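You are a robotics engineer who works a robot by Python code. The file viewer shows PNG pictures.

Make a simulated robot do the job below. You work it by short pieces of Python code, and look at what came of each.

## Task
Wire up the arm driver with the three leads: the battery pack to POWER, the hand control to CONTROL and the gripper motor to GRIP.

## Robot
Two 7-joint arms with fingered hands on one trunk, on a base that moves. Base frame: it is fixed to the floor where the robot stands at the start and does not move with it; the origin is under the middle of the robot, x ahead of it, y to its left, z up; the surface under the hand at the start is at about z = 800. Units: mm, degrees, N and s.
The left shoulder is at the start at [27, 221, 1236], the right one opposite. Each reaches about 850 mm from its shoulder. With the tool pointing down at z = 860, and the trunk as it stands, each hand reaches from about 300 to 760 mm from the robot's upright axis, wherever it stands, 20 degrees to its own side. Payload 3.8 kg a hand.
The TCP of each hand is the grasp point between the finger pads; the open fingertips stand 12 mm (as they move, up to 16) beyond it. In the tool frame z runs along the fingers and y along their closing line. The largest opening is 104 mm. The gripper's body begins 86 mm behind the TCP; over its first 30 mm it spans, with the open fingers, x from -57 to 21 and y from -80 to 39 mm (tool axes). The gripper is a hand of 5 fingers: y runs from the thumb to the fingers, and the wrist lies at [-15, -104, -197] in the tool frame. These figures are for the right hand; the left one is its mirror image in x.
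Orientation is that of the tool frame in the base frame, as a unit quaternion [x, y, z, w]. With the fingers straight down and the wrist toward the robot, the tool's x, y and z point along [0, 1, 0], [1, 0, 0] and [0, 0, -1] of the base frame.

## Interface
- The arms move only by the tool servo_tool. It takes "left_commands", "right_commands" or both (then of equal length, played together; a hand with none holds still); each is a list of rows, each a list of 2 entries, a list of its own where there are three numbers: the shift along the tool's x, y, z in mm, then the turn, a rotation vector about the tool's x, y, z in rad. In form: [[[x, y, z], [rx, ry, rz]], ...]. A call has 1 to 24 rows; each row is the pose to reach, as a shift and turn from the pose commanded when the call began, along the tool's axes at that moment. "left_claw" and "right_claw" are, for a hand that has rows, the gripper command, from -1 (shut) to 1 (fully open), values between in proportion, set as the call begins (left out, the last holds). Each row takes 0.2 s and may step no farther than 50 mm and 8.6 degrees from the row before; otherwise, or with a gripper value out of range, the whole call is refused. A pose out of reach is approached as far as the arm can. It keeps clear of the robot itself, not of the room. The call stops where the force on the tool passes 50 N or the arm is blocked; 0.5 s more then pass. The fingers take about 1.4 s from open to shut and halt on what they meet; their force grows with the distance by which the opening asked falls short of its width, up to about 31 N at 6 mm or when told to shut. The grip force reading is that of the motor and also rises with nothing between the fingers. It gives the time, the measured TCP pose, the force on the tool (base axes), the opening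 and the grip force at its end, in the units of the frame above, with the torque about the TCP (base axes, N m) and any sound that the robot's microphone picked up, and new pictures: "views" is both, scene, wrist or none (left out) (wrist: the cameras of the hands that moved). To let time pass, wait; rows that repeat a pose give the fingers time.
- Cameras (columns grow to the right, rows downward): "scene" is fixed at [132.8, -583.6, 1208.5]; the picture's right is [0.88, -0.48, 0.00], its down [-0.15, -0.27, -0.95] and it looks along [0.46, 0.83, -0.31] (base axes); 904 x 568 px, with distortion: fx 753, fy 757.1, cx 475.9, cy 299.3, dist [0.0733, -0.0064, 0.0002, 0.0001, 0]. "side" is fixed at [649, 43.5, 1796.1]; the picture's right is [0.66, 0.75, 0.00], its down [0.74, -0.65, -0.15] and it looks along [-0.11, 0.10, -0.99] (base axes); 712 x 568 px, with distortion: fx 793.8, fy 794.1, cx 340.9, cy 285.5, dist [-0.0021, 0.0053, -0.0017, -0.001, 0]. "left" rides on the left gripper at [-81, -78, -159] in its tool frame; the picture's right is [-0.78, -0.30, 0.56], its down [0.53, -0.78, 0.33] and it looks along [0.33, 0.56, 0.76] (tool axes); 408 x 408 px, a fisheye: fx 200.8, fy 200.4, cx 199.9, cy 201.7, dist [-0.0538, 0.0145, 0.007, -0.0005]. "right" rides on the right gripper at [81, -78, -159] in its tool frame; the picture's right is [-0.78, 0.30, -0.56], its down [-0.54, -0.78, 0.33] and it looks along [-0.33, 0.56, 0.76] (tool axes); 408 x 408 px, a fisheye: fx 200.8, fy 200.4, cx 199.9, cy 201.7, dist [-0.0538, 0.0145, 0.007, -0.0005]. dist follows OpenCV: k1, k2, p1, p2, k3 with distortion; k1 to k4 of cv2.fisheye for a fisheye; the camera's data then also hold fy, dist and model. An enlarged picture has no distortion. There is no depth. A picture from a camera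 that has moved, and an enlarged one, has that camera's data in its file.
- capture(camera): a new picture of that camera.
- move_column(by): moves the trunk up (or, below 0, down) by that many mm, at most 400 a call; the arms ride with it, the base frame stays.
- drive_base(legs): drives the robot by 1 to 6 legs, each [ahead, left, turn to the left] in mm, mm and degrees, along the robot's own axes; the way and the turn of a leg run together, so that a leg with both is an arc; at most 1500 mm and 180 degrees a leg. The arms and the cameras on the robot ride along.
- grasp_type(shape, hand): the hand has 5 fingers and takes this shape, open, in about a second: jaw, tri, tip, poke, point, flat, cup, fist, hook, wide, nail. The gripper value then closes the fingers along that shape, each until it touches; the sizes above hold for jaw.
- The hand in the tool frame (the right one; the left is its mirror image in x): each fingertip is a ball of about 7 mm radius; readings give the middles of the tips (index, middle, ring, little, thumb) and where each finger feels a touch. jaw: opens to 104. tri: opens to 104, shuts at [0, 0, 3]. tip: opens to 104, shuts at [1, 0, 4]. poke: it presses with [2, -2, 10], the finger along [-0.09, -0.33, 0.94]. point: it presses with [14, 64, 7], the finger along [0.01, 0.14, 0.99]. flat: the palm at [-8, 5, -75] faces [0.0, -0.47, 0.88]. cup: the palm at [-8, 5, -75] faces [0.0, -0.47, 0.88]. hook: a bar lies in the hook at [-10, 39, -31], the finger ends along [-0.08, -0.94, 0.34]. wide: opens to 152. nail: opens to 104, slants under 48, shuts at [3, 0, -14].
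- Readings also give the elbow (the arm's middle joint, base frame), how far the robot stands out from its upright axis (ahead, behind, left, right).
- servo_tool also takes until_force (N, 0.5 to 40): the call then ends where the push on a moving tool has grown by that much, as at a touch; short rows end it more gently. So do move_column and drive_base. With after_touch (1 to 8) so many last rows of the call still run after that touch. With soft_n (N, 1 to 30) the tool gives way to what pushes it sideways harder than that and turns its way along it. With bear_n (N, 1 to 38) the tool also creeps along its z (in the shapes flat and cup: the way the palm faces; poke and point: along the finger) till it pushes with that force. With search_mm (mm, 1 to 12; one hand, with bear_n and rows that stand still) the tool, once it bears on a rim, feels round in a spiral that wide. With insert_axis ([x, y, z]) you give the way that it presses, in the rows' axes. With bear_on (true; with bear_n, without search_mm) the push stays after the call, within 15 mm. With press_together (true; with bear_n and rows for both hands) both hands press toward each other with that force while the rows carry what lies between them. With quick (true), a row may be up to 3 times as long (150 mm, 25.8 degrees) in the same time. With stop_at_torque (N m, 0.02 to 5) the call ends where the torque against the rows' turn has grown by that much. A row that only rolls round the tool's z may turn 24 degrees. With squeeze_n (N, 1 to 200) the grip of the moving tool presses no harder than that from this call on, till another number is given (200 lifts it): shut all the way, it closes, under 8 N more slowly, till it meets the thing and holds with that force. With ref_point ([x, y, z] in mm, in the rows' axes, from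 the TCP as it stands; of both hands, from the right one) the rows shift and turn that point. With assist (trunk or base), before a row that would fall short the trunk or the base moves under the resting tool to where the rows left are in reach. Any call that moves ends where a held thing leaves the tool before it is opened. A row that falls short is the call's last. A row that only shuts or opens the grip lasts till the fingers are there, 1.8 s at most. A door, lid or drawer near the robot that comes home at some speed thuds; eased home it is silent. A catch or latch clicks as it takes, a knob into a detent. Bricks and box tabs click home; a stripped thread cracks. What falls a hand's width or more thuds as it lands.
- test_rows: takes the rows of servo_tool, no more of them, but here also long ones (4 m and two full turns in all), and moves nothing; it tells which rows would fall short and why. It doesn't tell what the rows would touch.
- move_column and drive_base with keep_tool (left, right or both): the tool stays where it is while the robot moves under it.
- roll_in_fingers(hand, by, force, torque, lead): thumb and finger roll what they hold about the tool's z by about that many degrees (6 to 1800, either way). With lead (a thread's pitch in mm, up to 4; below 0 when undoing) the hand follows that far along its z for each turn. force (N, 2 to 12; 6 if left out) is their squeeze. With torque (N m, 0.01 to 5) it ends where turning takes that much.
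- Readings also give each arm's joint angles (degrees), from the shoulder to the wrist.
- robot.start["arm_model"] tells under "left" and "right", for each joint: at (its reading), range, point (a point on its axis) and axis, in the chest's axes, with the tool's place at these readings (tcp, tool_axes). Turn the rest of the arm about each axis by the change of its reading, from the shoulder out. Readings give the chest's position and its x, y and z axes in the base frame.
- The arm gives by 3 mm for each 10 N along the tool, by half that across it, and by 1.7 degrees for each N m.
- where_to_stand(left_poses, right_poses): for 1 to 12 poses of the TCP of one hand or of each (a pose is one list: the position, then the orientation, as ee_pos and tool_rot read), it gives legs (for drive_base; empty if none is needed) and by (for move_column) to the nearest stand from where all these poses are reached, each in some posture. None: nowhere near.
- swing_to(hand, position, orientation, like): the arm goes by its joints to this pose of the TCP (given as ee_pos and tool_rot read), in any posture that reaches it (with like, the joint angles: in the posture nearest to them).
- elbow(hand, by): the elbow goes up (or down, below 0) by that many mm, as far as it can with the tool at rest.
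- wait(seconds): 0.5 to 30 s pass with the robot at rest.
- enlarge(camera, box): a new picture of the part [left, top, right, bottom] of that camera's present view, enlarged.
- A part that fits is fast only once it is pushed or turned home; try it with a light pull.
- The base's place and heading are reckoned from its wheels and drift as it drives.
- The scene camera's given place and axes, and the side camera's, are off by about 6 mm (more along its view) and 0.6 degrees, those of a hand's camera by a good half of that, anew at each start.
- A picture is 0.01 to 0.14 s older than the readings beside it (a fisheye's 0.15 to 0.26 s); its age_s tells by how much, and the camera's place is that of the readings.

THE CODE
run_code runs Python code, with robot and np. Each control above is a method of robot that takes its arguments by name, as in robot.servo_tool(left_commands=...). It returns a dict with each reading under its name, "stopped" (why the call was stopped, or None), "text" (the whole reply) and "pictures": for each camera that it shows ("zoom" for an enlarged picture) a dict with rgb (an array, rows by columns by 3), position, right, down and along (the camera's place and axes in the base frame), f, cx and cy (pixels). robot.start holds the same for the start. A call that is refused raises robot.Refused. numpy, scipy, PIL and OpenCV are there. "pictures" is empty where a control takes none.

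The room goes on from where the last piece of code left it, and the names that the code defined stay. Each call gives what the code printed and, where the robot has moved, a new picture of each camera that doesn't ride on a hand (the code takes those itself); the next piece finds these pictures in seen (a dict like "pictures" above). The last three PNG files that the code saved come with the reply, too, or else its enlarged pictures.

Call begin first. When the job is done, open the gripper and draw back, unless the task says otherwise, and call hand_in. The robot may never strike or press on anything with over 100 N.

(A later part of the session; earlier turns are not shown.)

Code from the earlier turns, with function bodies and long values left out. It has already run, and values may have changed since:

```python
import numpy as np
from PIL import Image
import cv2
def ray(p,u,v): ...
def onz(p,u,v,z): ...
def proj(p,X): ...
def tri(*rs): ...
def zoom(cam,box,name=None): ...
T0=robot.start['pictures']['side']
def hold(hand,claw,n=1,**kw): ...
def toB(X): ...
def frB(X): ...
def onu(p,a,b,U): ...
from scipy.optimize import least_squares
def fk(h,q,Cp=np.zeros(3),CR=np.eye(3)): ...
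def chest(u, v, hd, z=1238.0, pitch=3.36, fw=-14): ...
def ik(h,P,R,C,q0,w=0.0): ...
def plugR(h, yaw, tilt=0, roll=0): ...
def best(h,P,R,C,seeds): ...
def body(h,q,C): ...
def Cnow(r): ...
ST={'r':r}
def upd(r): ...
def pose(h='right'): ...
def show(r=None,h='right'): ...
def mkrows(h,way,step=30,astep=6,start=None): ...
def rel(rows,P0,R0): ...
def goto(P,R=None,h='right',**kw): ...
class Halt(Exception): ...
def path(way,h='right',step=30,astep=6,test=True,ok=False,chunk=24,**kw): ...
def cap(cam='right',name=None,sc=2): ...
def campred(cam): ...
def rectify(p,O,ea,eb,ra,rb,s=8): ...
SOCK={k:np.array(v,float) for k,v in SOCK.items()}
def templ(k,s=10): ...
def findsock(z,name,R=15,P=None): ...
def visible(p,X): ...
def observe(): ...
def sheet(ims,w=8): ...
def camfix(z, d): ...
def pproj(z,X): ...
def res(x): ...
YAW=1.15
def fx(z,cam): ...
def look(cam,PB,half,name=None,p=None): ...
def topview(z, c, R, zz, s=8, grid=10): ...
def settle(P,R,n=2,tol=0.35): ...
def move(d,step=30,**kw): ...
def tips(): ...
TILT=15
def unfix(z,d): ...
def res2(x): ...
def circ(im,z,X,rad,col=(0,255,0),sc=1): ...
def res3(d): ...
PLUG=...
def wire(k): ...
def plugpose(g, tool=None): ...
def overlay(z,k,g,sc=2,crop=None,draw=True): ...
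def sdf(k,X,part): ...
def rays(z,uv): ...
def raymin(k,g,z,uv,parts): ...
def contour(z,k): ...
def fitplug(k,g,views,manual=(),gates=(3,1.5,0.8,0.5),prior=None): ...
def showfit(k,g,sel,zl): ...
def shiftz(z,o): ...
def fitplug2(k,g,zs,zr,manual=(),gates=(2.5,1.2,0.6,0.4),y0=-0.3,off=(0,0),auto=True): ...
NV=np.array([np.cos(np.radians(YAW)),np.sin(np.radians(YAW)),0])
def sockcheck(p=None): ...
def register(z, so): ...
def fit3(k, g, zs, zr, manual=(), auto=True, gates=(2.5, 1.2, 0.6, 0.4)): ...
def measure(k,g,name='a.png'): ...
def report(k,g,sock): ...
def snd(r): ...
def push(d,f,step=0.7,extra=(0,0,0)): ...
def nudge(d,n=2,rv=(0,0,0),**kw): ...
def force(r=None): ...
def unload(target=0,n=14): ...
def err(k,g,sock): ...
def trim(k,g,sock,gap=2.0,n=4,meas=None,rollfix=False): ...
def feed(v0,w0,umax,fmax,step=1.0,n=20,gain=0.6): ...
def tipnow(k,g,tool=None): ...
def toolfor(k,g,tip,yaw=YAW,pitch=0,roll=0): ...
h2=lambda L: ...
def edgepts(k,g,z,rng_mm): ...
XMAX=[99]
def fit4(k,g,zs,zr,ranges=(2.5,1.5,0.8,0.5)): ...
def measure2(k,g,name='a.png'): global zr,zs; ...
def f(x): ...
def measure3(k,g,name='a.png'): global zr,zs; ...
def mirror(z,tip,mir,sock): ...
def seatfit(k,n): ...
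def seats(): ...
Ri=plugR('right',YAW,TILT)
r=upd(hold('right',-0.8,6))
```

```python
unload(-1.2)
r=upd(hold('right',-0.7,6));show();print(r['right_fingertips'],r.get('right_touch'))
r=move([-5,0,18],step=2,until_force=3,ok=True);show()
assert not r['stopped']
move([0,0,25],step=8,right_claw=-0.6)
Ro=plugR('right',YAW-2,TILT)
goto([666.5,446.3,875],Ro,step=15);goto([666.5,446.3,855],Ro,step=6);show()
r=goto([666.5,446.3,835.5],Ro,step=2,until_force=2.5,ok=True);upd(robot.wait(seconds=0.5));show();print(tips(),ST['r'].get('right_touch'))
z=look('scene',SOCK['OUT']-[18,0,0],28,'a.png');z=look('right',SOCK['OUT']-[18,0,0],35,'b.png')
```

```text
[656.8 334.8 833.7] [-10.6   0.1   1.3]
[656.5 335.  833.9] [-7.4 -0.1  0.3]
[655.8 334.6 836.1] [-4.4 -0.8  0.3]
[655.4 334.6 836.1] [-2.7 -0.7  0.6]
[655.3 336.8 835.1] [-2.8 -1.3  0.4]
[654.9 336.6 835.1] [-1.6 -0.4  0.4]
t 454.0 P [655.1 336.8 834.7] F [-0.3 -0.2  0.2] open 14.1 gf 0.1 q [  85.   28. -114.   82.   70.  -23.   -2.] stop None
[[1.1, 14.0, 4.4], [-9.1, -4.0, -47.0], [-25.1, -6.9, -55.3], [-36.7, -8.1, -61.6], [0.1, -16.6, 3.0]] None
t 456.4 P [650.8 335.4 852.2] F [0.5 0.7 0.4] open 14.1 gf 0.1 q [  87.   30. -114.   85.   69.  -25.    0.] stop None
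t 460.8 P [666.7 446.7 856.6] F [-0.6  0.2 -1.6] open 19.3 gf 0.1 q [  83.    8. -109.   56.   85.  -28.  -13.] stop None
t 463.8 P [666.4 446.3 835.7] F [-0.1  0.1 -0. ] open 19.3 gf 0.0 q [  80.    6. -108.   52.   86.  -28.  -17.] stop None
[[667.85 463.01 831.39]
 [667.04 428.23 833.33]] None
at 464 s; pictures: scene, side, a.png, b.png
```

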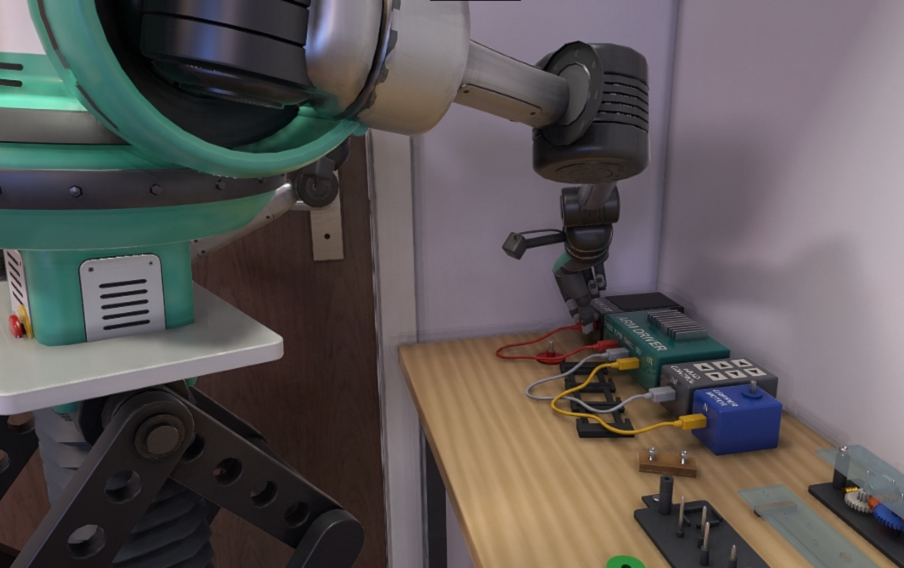

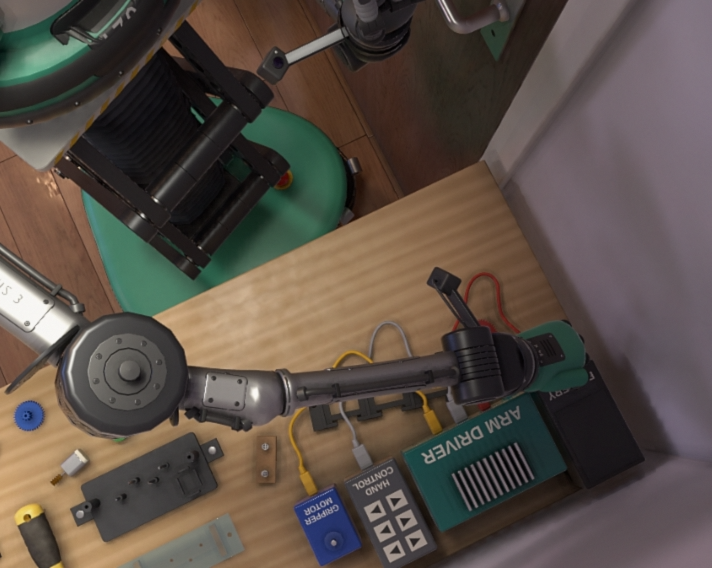

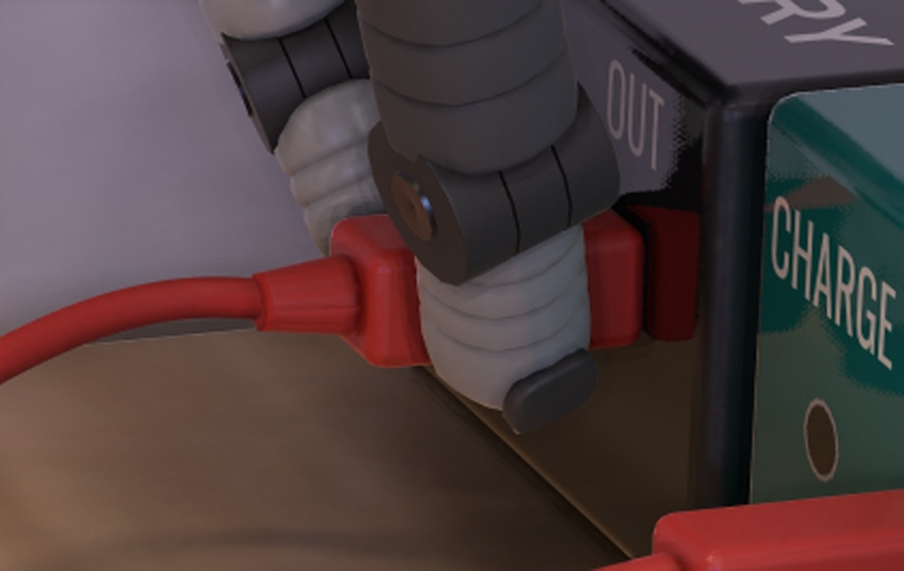

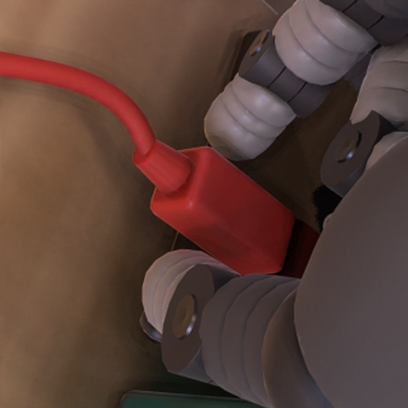

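```python
r=upd(hold('right',-1,5,squeeze_n=22));show()
feed(446.4,835.7,673,12.5,step=1.3,n=18,gain=0.4)
z=look('scene',SOCK['OUT']-[18,0,0],28,'b.png')
for i in range(10):
    F=force()
    if F[0]>-2.6: break
    du=max(-2,0.35*(F[0]+1.5));nudge([du,-0.35*du+0.25*F[1],0.2*F[2]],3);print(pose()[0].round(1),force().round(1))
r=upd(hold('right',-0.6,6));show();print(r.get('right_touch'))
assert r['right_grasp_force']<1.5
r=move([-2,0,16],step=3,until_force=4);move([-10,0,50],step=10);show()
```

```text
t 465.6 P [666.4 446.3 835.5] F [ 0.3 -0.1 -0.1] open 6.3 gf 22.2 q [  80.    6. -108.   52.   86.  -28.  -17.] stop None
[666.7 446.3 835.8] [-1.7 -0.1  0.2] 21.6
[668.  446.1 836.7] [-3.9 -0.  -0.3] 22.0
[668.4 446.4 836.7] [-5.3  0.6 -0.1] 22.0
[667.6 444.9 835. ] [-6.9  1.3  0.8] 21.6
[667.8 445.5 835.3] [-7.   1.3  0.2] 21.9
[668.7 446.8 836.5] [-8.7  0.3 -0. ] 22.1
[668.8 446.6 836.6] [-9.4  1.2 -0.1] 21.6
[669.2 446.4 836.5] [-12.1   1.4   0.2] 22.6
[669.4 447.3 836.4] [-12.8   1.6   0.2] 22.4
[669.3 447.5 836.3] [-12.6  -0.4   0.1]
[668.9 447.7 836.3] [-9.6 -1.1  0.2]
[667.9 447.8 835.7] [-6.7 -0.9  0.1]
[667.5 447.8 835.6] [-4.8 -0.8  0.1]
[667.8 447.8 834.8] [-3.7 -0.5  0.7]
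[667.6 447.7 834.7] [-2.4 -0.2  0.7]
t 478.3 P [667.8 447.9 834.4] F [-0.4 -0.2 -0. ] open 18.9 gf 0.1 q [  79.    6. -107.   51.   86.  -28.  -18.] stop None
None
t 481.4 P [655.5 447.9 901.1] F [-0.9 -0.2  0.4] open 18.9 gf 0.0 q [  88.   10. -108.   64.   83.  -32.   -8.] stop None
at 481 s; pictures: scene, side, b.png
```

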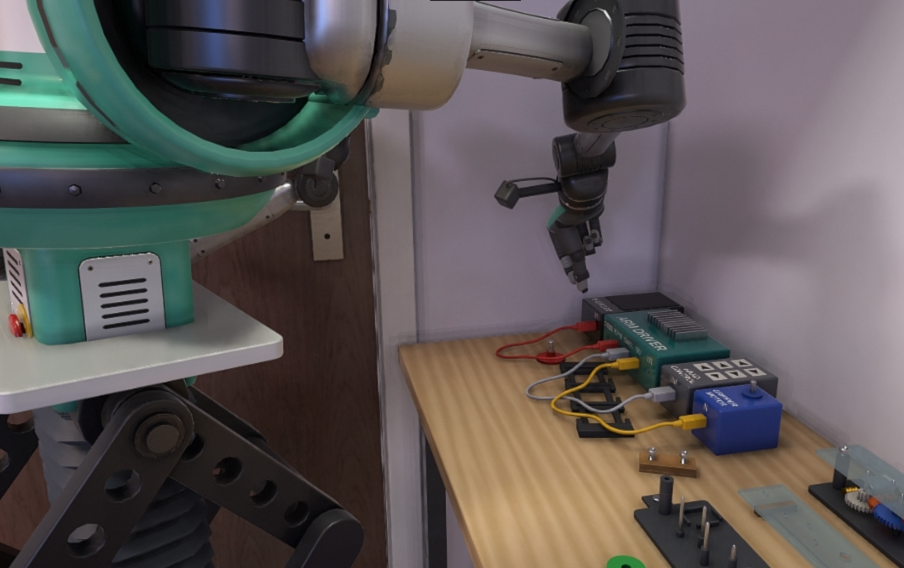

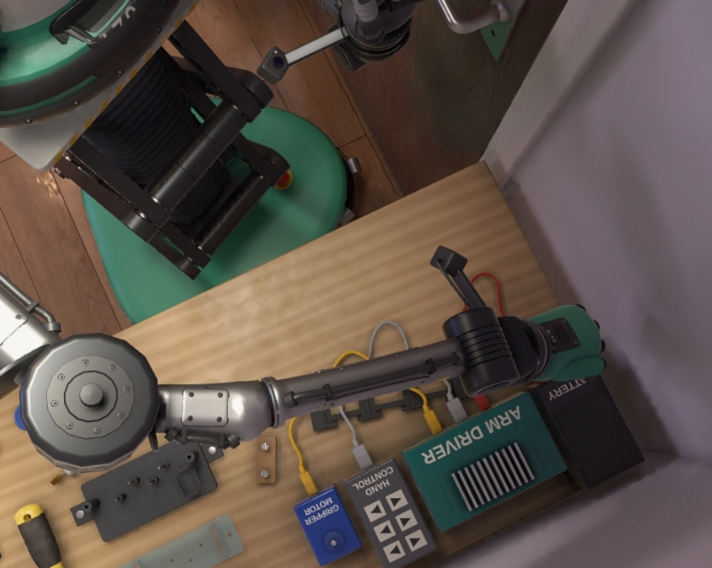

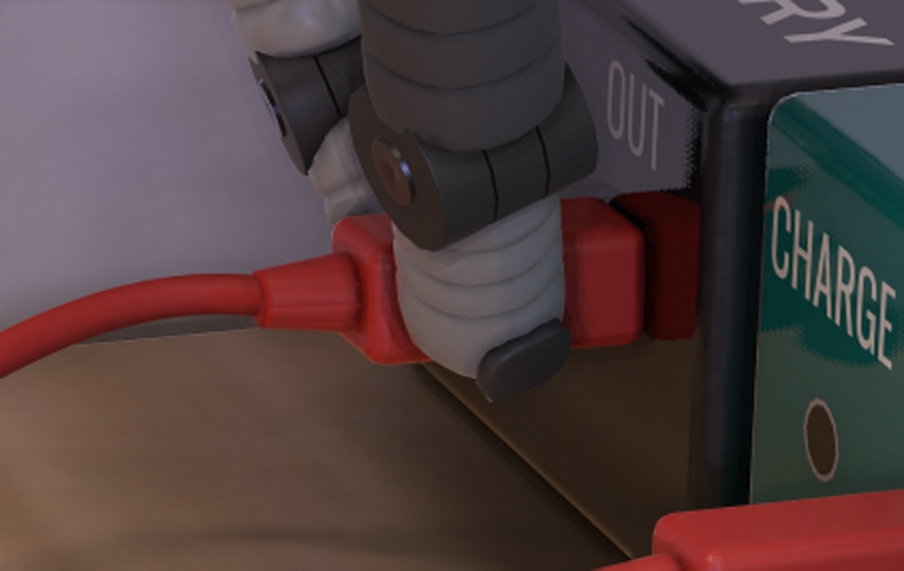

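```python
path([([600,330,950],plugR('right',-10,TILT)),([570,200,1000],plugR('right',-35,10))],chunk=12);show()
upd(robot.wait(seconds=1))
Image.fromarray(seats()).save('a.png')
z=look('scene',SOCK['OUT']-[6,0,0],12,'b.png')
```

```text
t 484.0 P [568.8 199.1 999.2] F [-0.2 -0.4  0. ] open 18.9 gf 0.1 q [ 104.   59. -110.  134.   50.  -61.   55.] stop None
OUT gap 0.33 [-0.05 -0.95  1.36  1.68] 51 0.07
POWER gap -0.37 [0.15 0.61 0.36 1.54] 51 0.08
CONTROL gap -0.32 [-0.18 -0.16  0.72  0.92] 54 0.05
GRIP gap -0.32 [-0.52 -2.7   0.88  1.68] 55 0.07
LINK gap -0.23 [-0.18 -0.86 -0.2   0.85] 62 0.04
IN gap -0.07 [-0.01 -3.25  0.61  1.69] 66 0.06
at 485 s; pictures: scene, side, a.png, b.png
```

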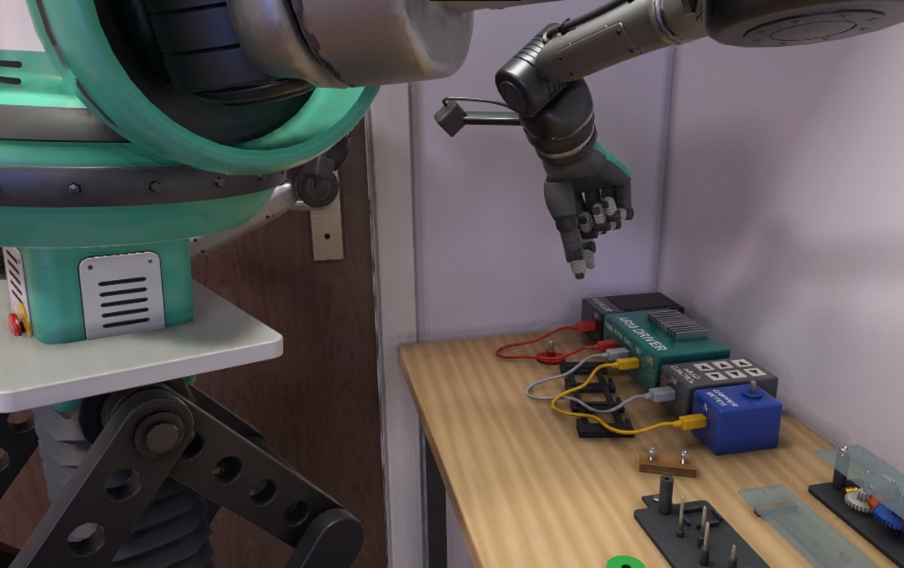

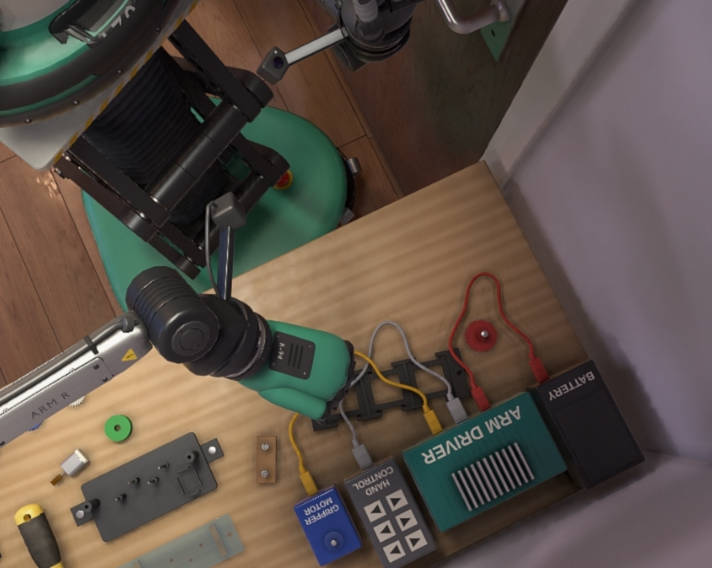

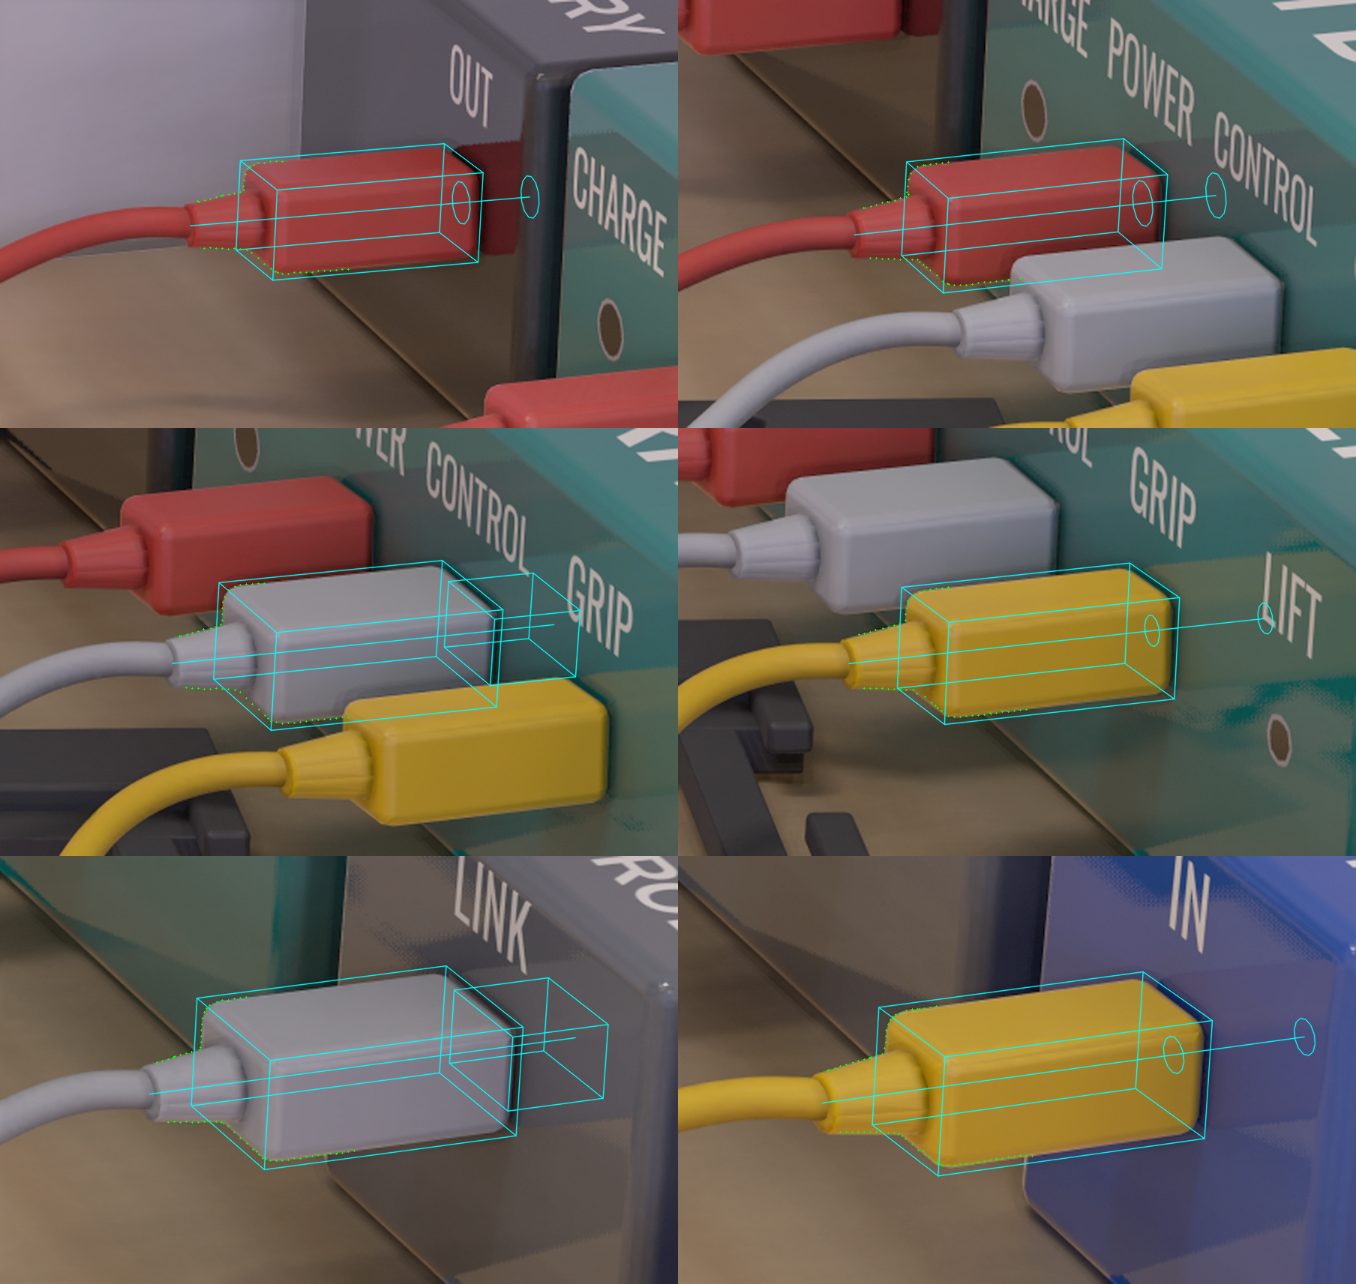

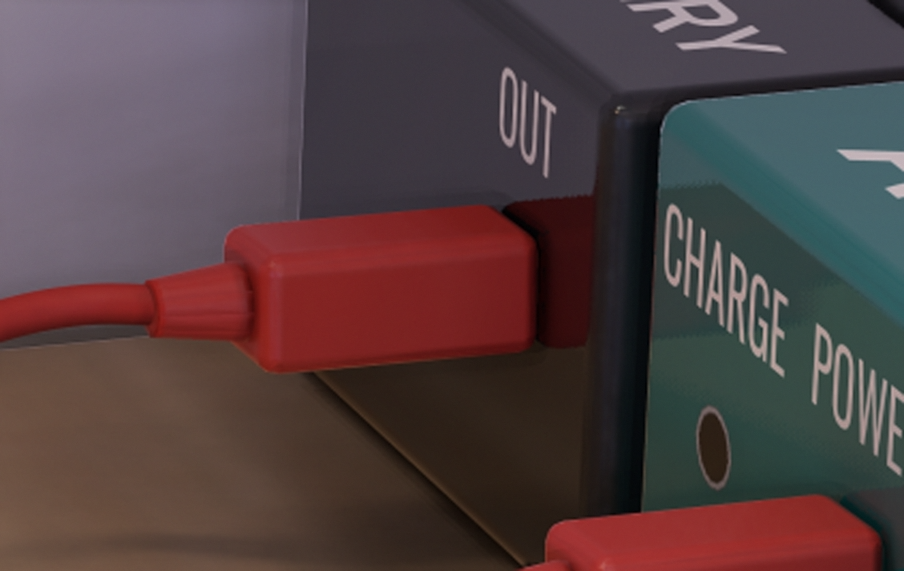

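```python
path([([620,370,940],plugR('right',-8,TILT)),([668,446.6,880],Ro)],chunk=12);goto([668,446.6,855],Ro,step=6);show()
r=goto([668,446.6,835.0],Ro,step=2,until_force=2.5);upd(robot.wait(seconds=0.5));show()
r=upd(hold('right',-1,5,squeeze_n=22));show();P0=pose()[0]
feed(446.7,835.2,675,16.5,step=1.3,n=22,gain=0.4)
z=look('scene',SOCK['OUT']-[6,0,0],12,'b.png')
```

```text
t 489.2 P [667.9 446.5 855.6] F [ 0.7  0.4 -1.2] open 18.9 gf 0.1 q [  82.    7. -108.   55.   86.  -29.  -15.] stop None
t 492.2 P [668.3 447.6 835.6] F [-0.   0.1  0. ] open 18.9 gf 0.2 q [  80.    6. -108.   52.   86.  -27.  -18.] stop None
t 494.6 P [668.4 447.5 835.2] F [ 0.4 -0.4  0.2] open 5.8 gf 21.9 q [  80.    6. -108.   52.   86.  -27.  -17.] stop None
[668.5 447.5 835.3] [ 0.6 -0.7  0.4] 22.0
[669.2 446.5 834.5] [-1.9 -0.3 -0.4] 21.8
[669.5 446.5 834.6] [-4.  -0.3  0.2] 22.1
[670.2 447.  836.4] [-5.9 -0.5 -0.3] 21.5
[670.4 447.2 836.2] [-7.4 -0.5  0.4] 22.1
[670.7 447.1 836.1] [-8.3  0.   0. ] 22.1
[671.5 446.  835.9] [-10.4   0.8   0.3] 21.6
[671.9 446.1 835.8] [-13.   -0.5   0.7] 22.6
[670.6 446.1 835.5] [-15.4  -2.1   1.5] 21.5
[671.2 445.9 835.5] [-15.6  -0.7   1.7] 22.0
[674.5 448.4 835.3] [-17.   -1.6   1.8] 22.0
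at 503 s; pictures: scene, side, b.png
```

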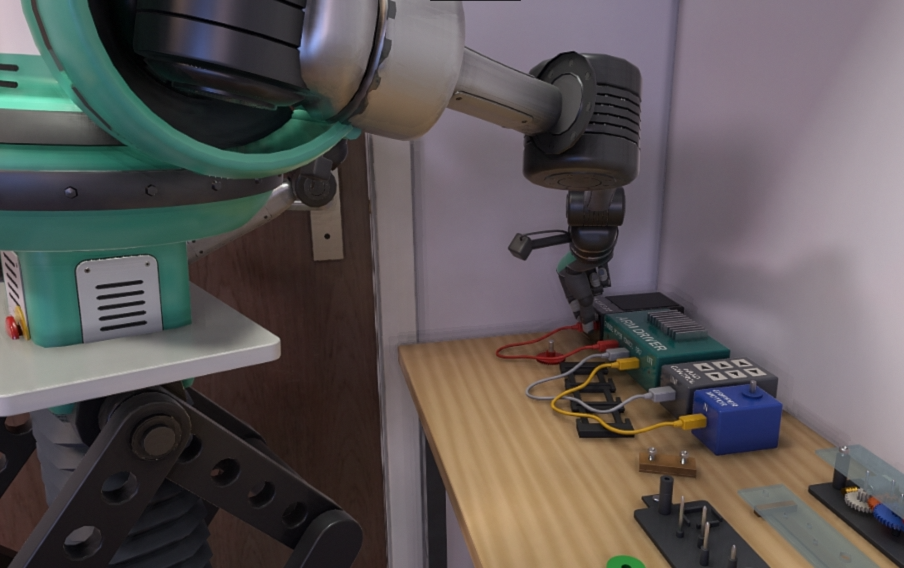

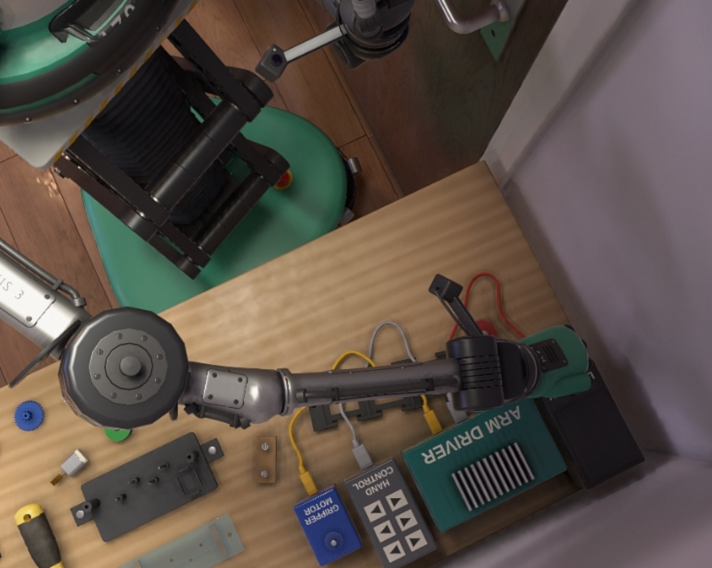

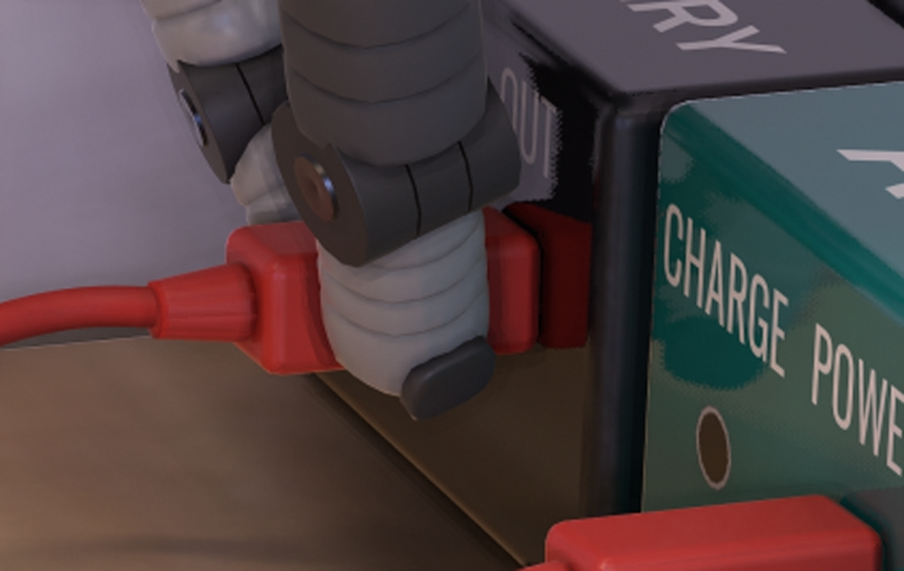

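```python
for i in range(12):
    F=force()
    if F[0]>-2.6: break
    du=max(-2,0.35*(F[0]+1.5));nudge([du,-0.35*du+0.25*F[1],0.2*F[2]],3);print(pose()[0].round(1),force().round(1))
r=upd(hold('right',-0.6,6));show();print(r.get('right_touch'))
assert r['right_grasp_force']<1.5
r=move([-2,0,16],step=3,until_force=4);move([-10,0,50],step=10);show()
path([([600,330,960],plugR('right',-10,TILT)),([560,150,1050],plugR('right',-40,5))],chunk=12)
r=upd(hold('right',1,6));upd(robot.wait(seconds=5));show();print(ST['r']['text'])
Image.fromarray(seats()).save('a.png')
z=zoom('scene',[480,280,800,480],'b.png')
a=cap('side')['rgb'];Image.fromarray(np.concatenate([T0['rgb'],a],1)).save('c.png')
```

```text
[674.4 448.3 835.3] [-14.   -0.1   2.2]
[674.  448.3 835.4] [-12.1  -0.7   0.4]
[672.5 447.7 834.5] [-10.1  -1.   -0.3]
[672.  447.7 834.4] [-6.9 -1.7  0. ]
[672.  447.  835.7] [-5.3 -1.6  0.2]
[671.5 447.  835.6] [-3.  -1.5 -0.2]
[671.4 446.9 835.6] [-2.8 -1.1  0.4]
[671.6 447.2 834. ] [-1.5 -0.6  0.1]
t 510.3 P [672.  447.3 833.7] F [-0.4  0.1  0.1] open 20.3 gf 0.0 q [  80.    6. -109.   51.   88.  -26.  -19.] stop None
None
t 513.6 P [657.8 446.4 902.5] F [ 0.4 -0.3 -0.3] open 20.3 gf 0.2 q [  88.   11. -109.   64.   83.  -31.   -7.] stop None
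t 527.7 P [ 560.4  149.8 1049.9] F [0.1 0.1 0. ] open 98.1 gf 0.1 q [ 114.   73. -109.  141.   64.  -63.   49.] stop None
time: 527.7
left_ee_pos: [469.4, 246.3, 1271.7]
left_tool_rot: [0.357, 0.252, 0.536, 0.722]
left_wrist_force: [0.2, 0.1, -0.3]
left_mean force: [-0.1, -0.18, 0.09]
left_torque: [-0.02, -0.03, 0.0]
left_opening: 0.1
left_grasp_force: 0.0
left_shape: fist
left_fingertips: [[-4.7, -5.7, -58.4], [8.8, -6.4, -56.7], [25.3, -10.1, -62.6], [37.0, -10.0, -67.2], [-19.1, 18.5, -20.5]]
left_joint angles: [-16.4, 8.8, -13.9, 136.3, -0.8, 50.6, 12.0]
left_elbow: [83.0, 331.7, 957.0]
right_ee_pos: [580.0, -9.5, 1049.9]
right_tool_rot: [0.47, 0.882, -0.019, 0.036]
right_wrist_force: [0.4, -1.0, 0.9]
right_mean force: [0.08, 0.03, 0.0]
right_torque: [-0.02, 0.0, 0.0]
right_opening: 98.1
right_grasp_force: 0.1
right_shape: tip
right_fingertips: [[-0.7, 58.2, 2.5], [-7.7, -4.0, -48.3], [-24.9, -7.3, -55.9], [-36.4, -7.2, -62.4], [-0.8, -58.9, 1.9]]
right_joint angles: [113.7, 73.2, -108.6, 140.9, 63.8, -63.3, 49.4]
right_elbow: [385.5, -377.8, 1268.6]
trunk travel left (down, up): [-311.0, 145.0]
robot x, y, heading: [170.9, 84.8, 10.1]
stands out: [451.0, 352.0, 348.0, 559.0]
chest position: [157.2, 80.8, 1239.8]
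chest axes: [[0.9832, 0.1733, -0.0572], [-0.1736, 0.9848, 0.0001], [0.0563, 0.0099, 0.9984]]
stops so far: 3
OUT gap 0.04 [-0.18  0.52  1.49  2.11] 50 0.08
POWER gap -0.44 [0.13 0.62 0.25 1.23] 51 0.08
CONTROL gap -0.32 [-0.18 -0.12  0.74  0.95] 54 0.05
GRIP gap -0.45 [-0.51 -2.43  0.62  1.12] 54 0.07
LINK gap -0.24 [-0.19 -0.93 -0.2   0.78] 63 0.04
IN gap -0.11 [ 0.03 -3.06  0.47  1.59] 66 0.05
at 528 s; pictures: scene, side, a.png, b.png, c.png
```

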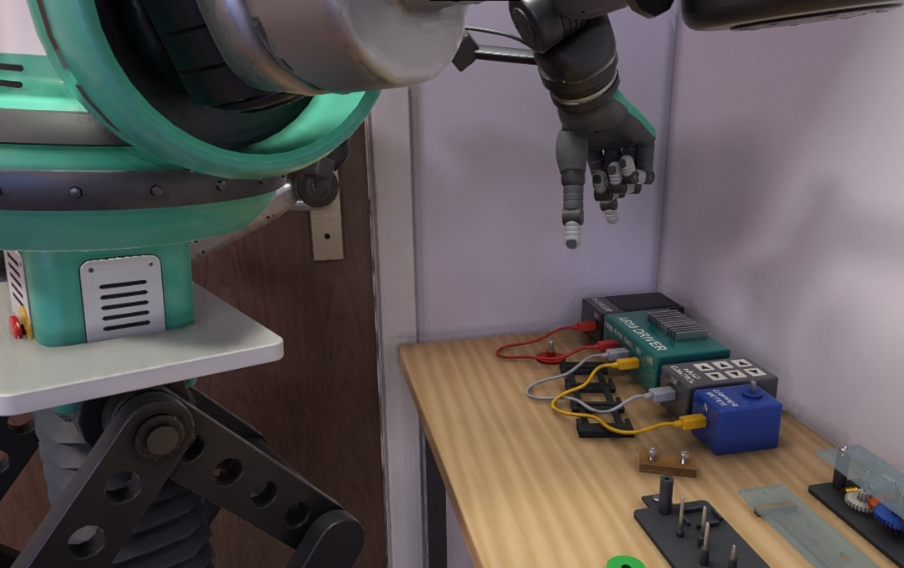

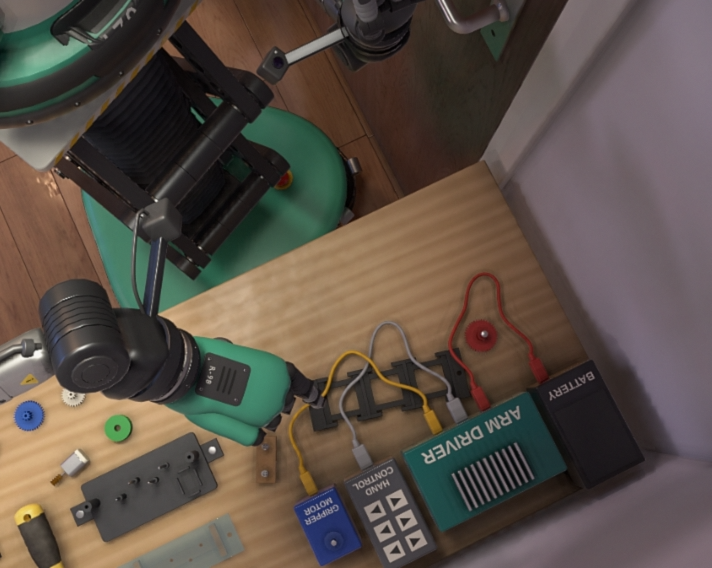

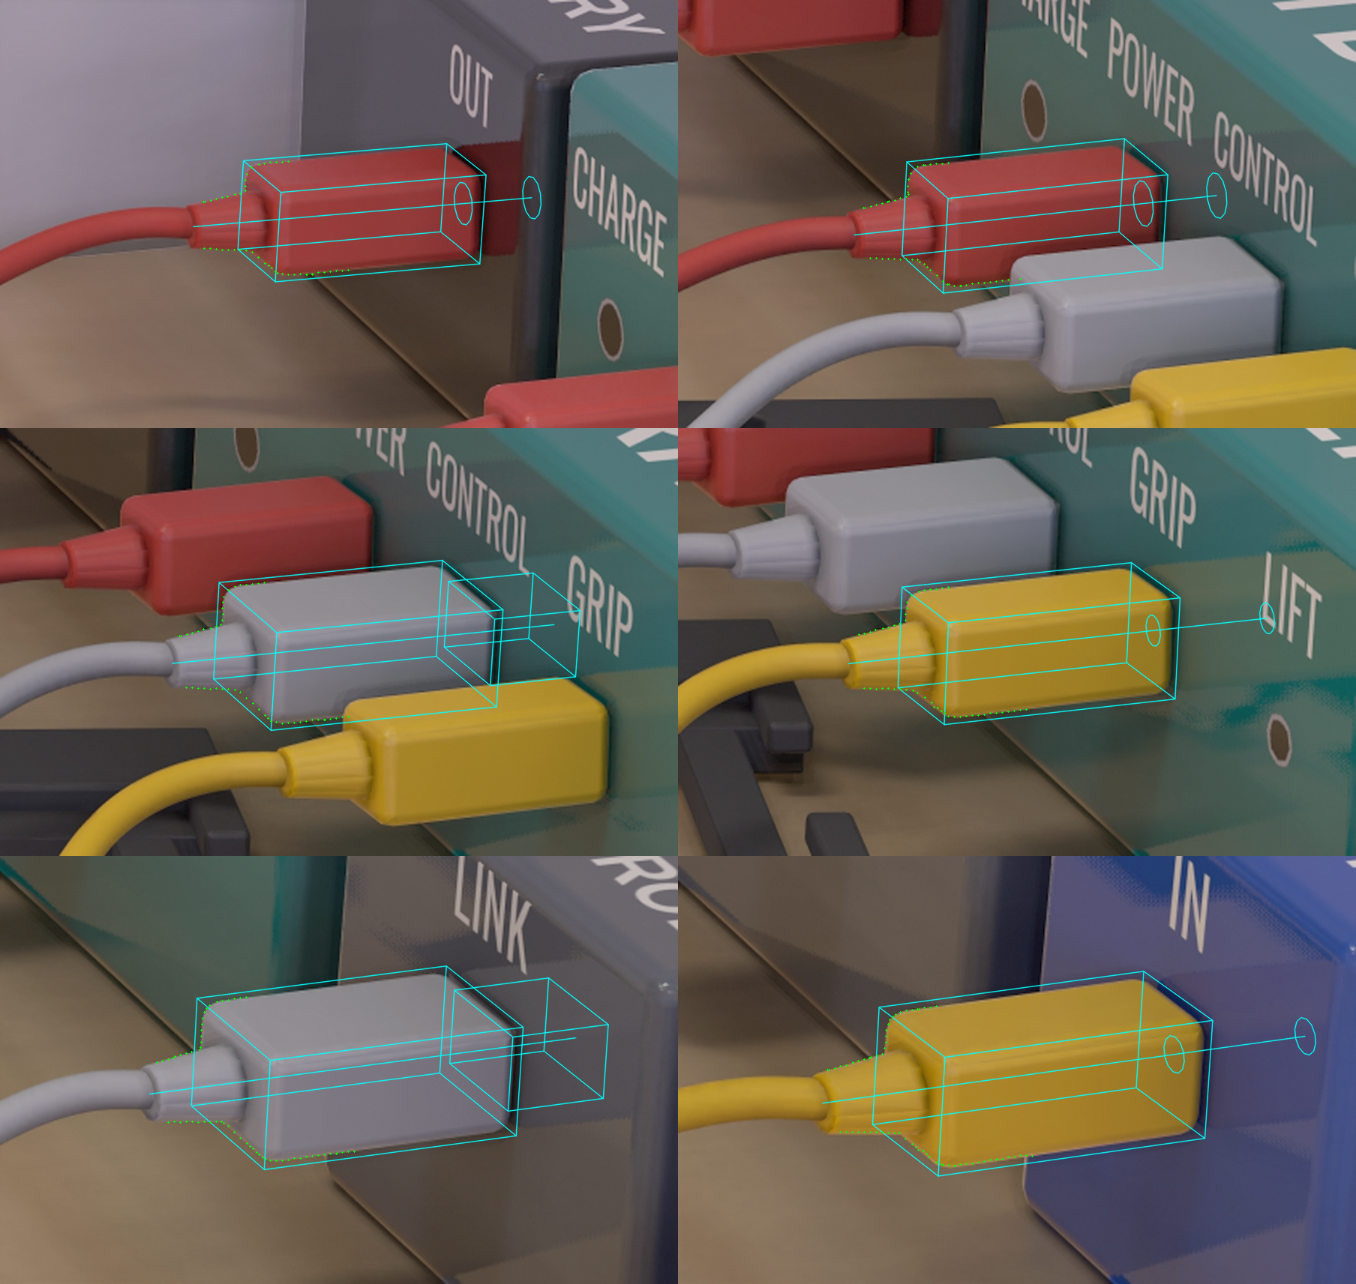

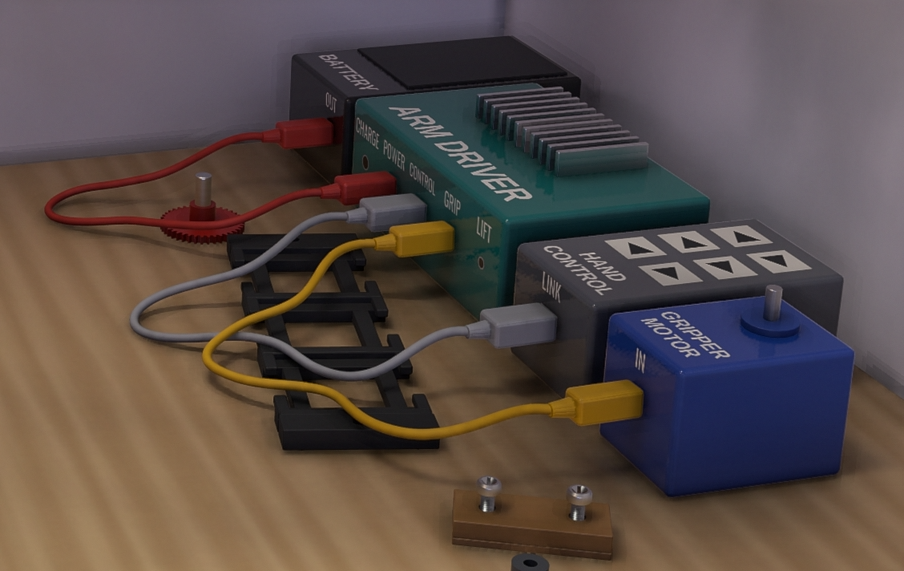

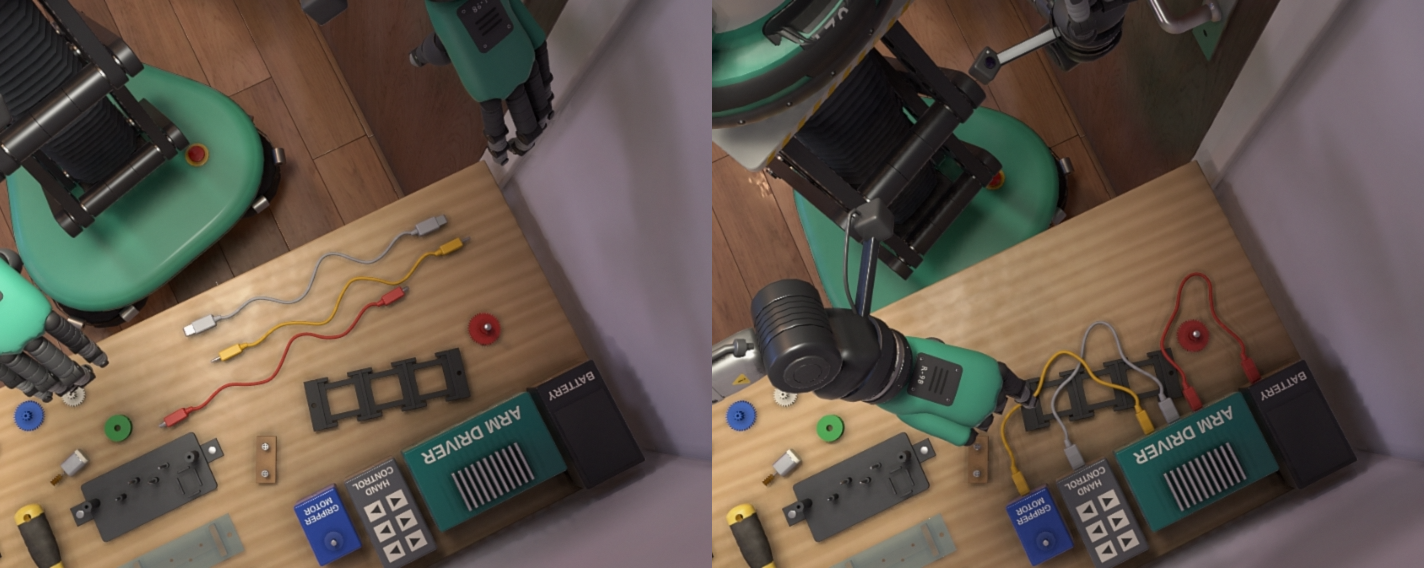

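```python
r=upd(robot.grasp_type(shape='jaw',hand='left'));show(r,'left');show(r,'right');snd(r)
```

```text
t 528.6 P [ 384.   365.5 1271.8] F [-0.3  0.2  0.3] open 95.7 gf 0.0 q [-16.   9. -14. 136.  -1.  51.  12.] stop None
t 528.6 P [ 560.3  149.7 1049.9] F [-0.6 -0.1  0. ] open 98.1 gf 0.0 q [ 114.   73. -109.  141.   64.  -63.   49.] stop None
at 529 s; pictures: scene, side
```

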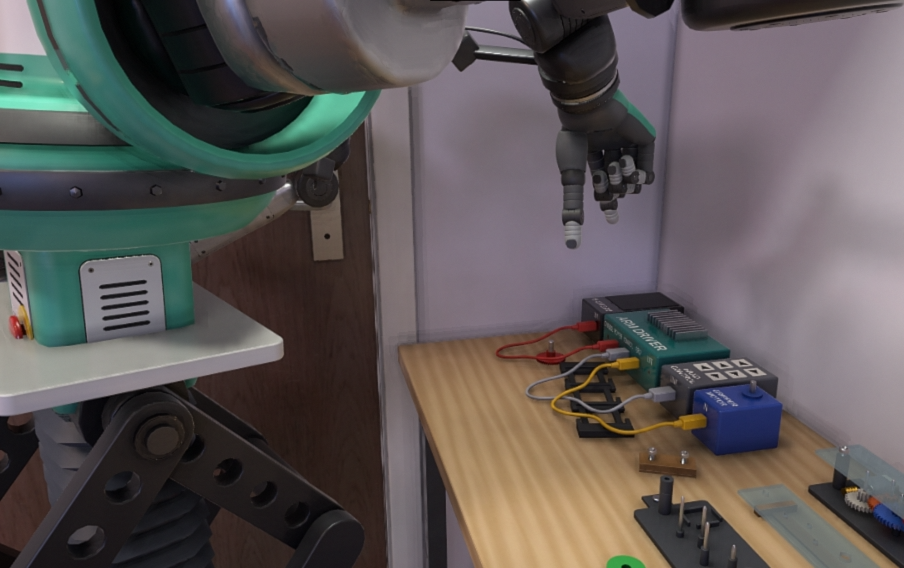

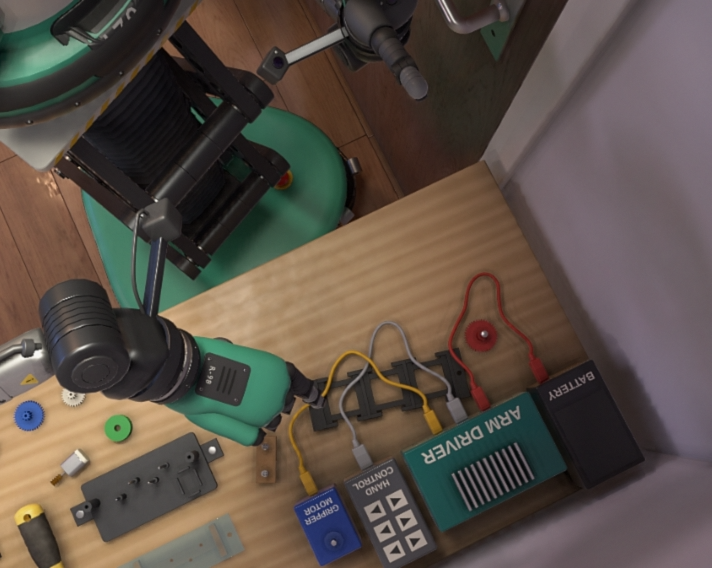

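Request:
hand_in()

```text
Handed in.
```

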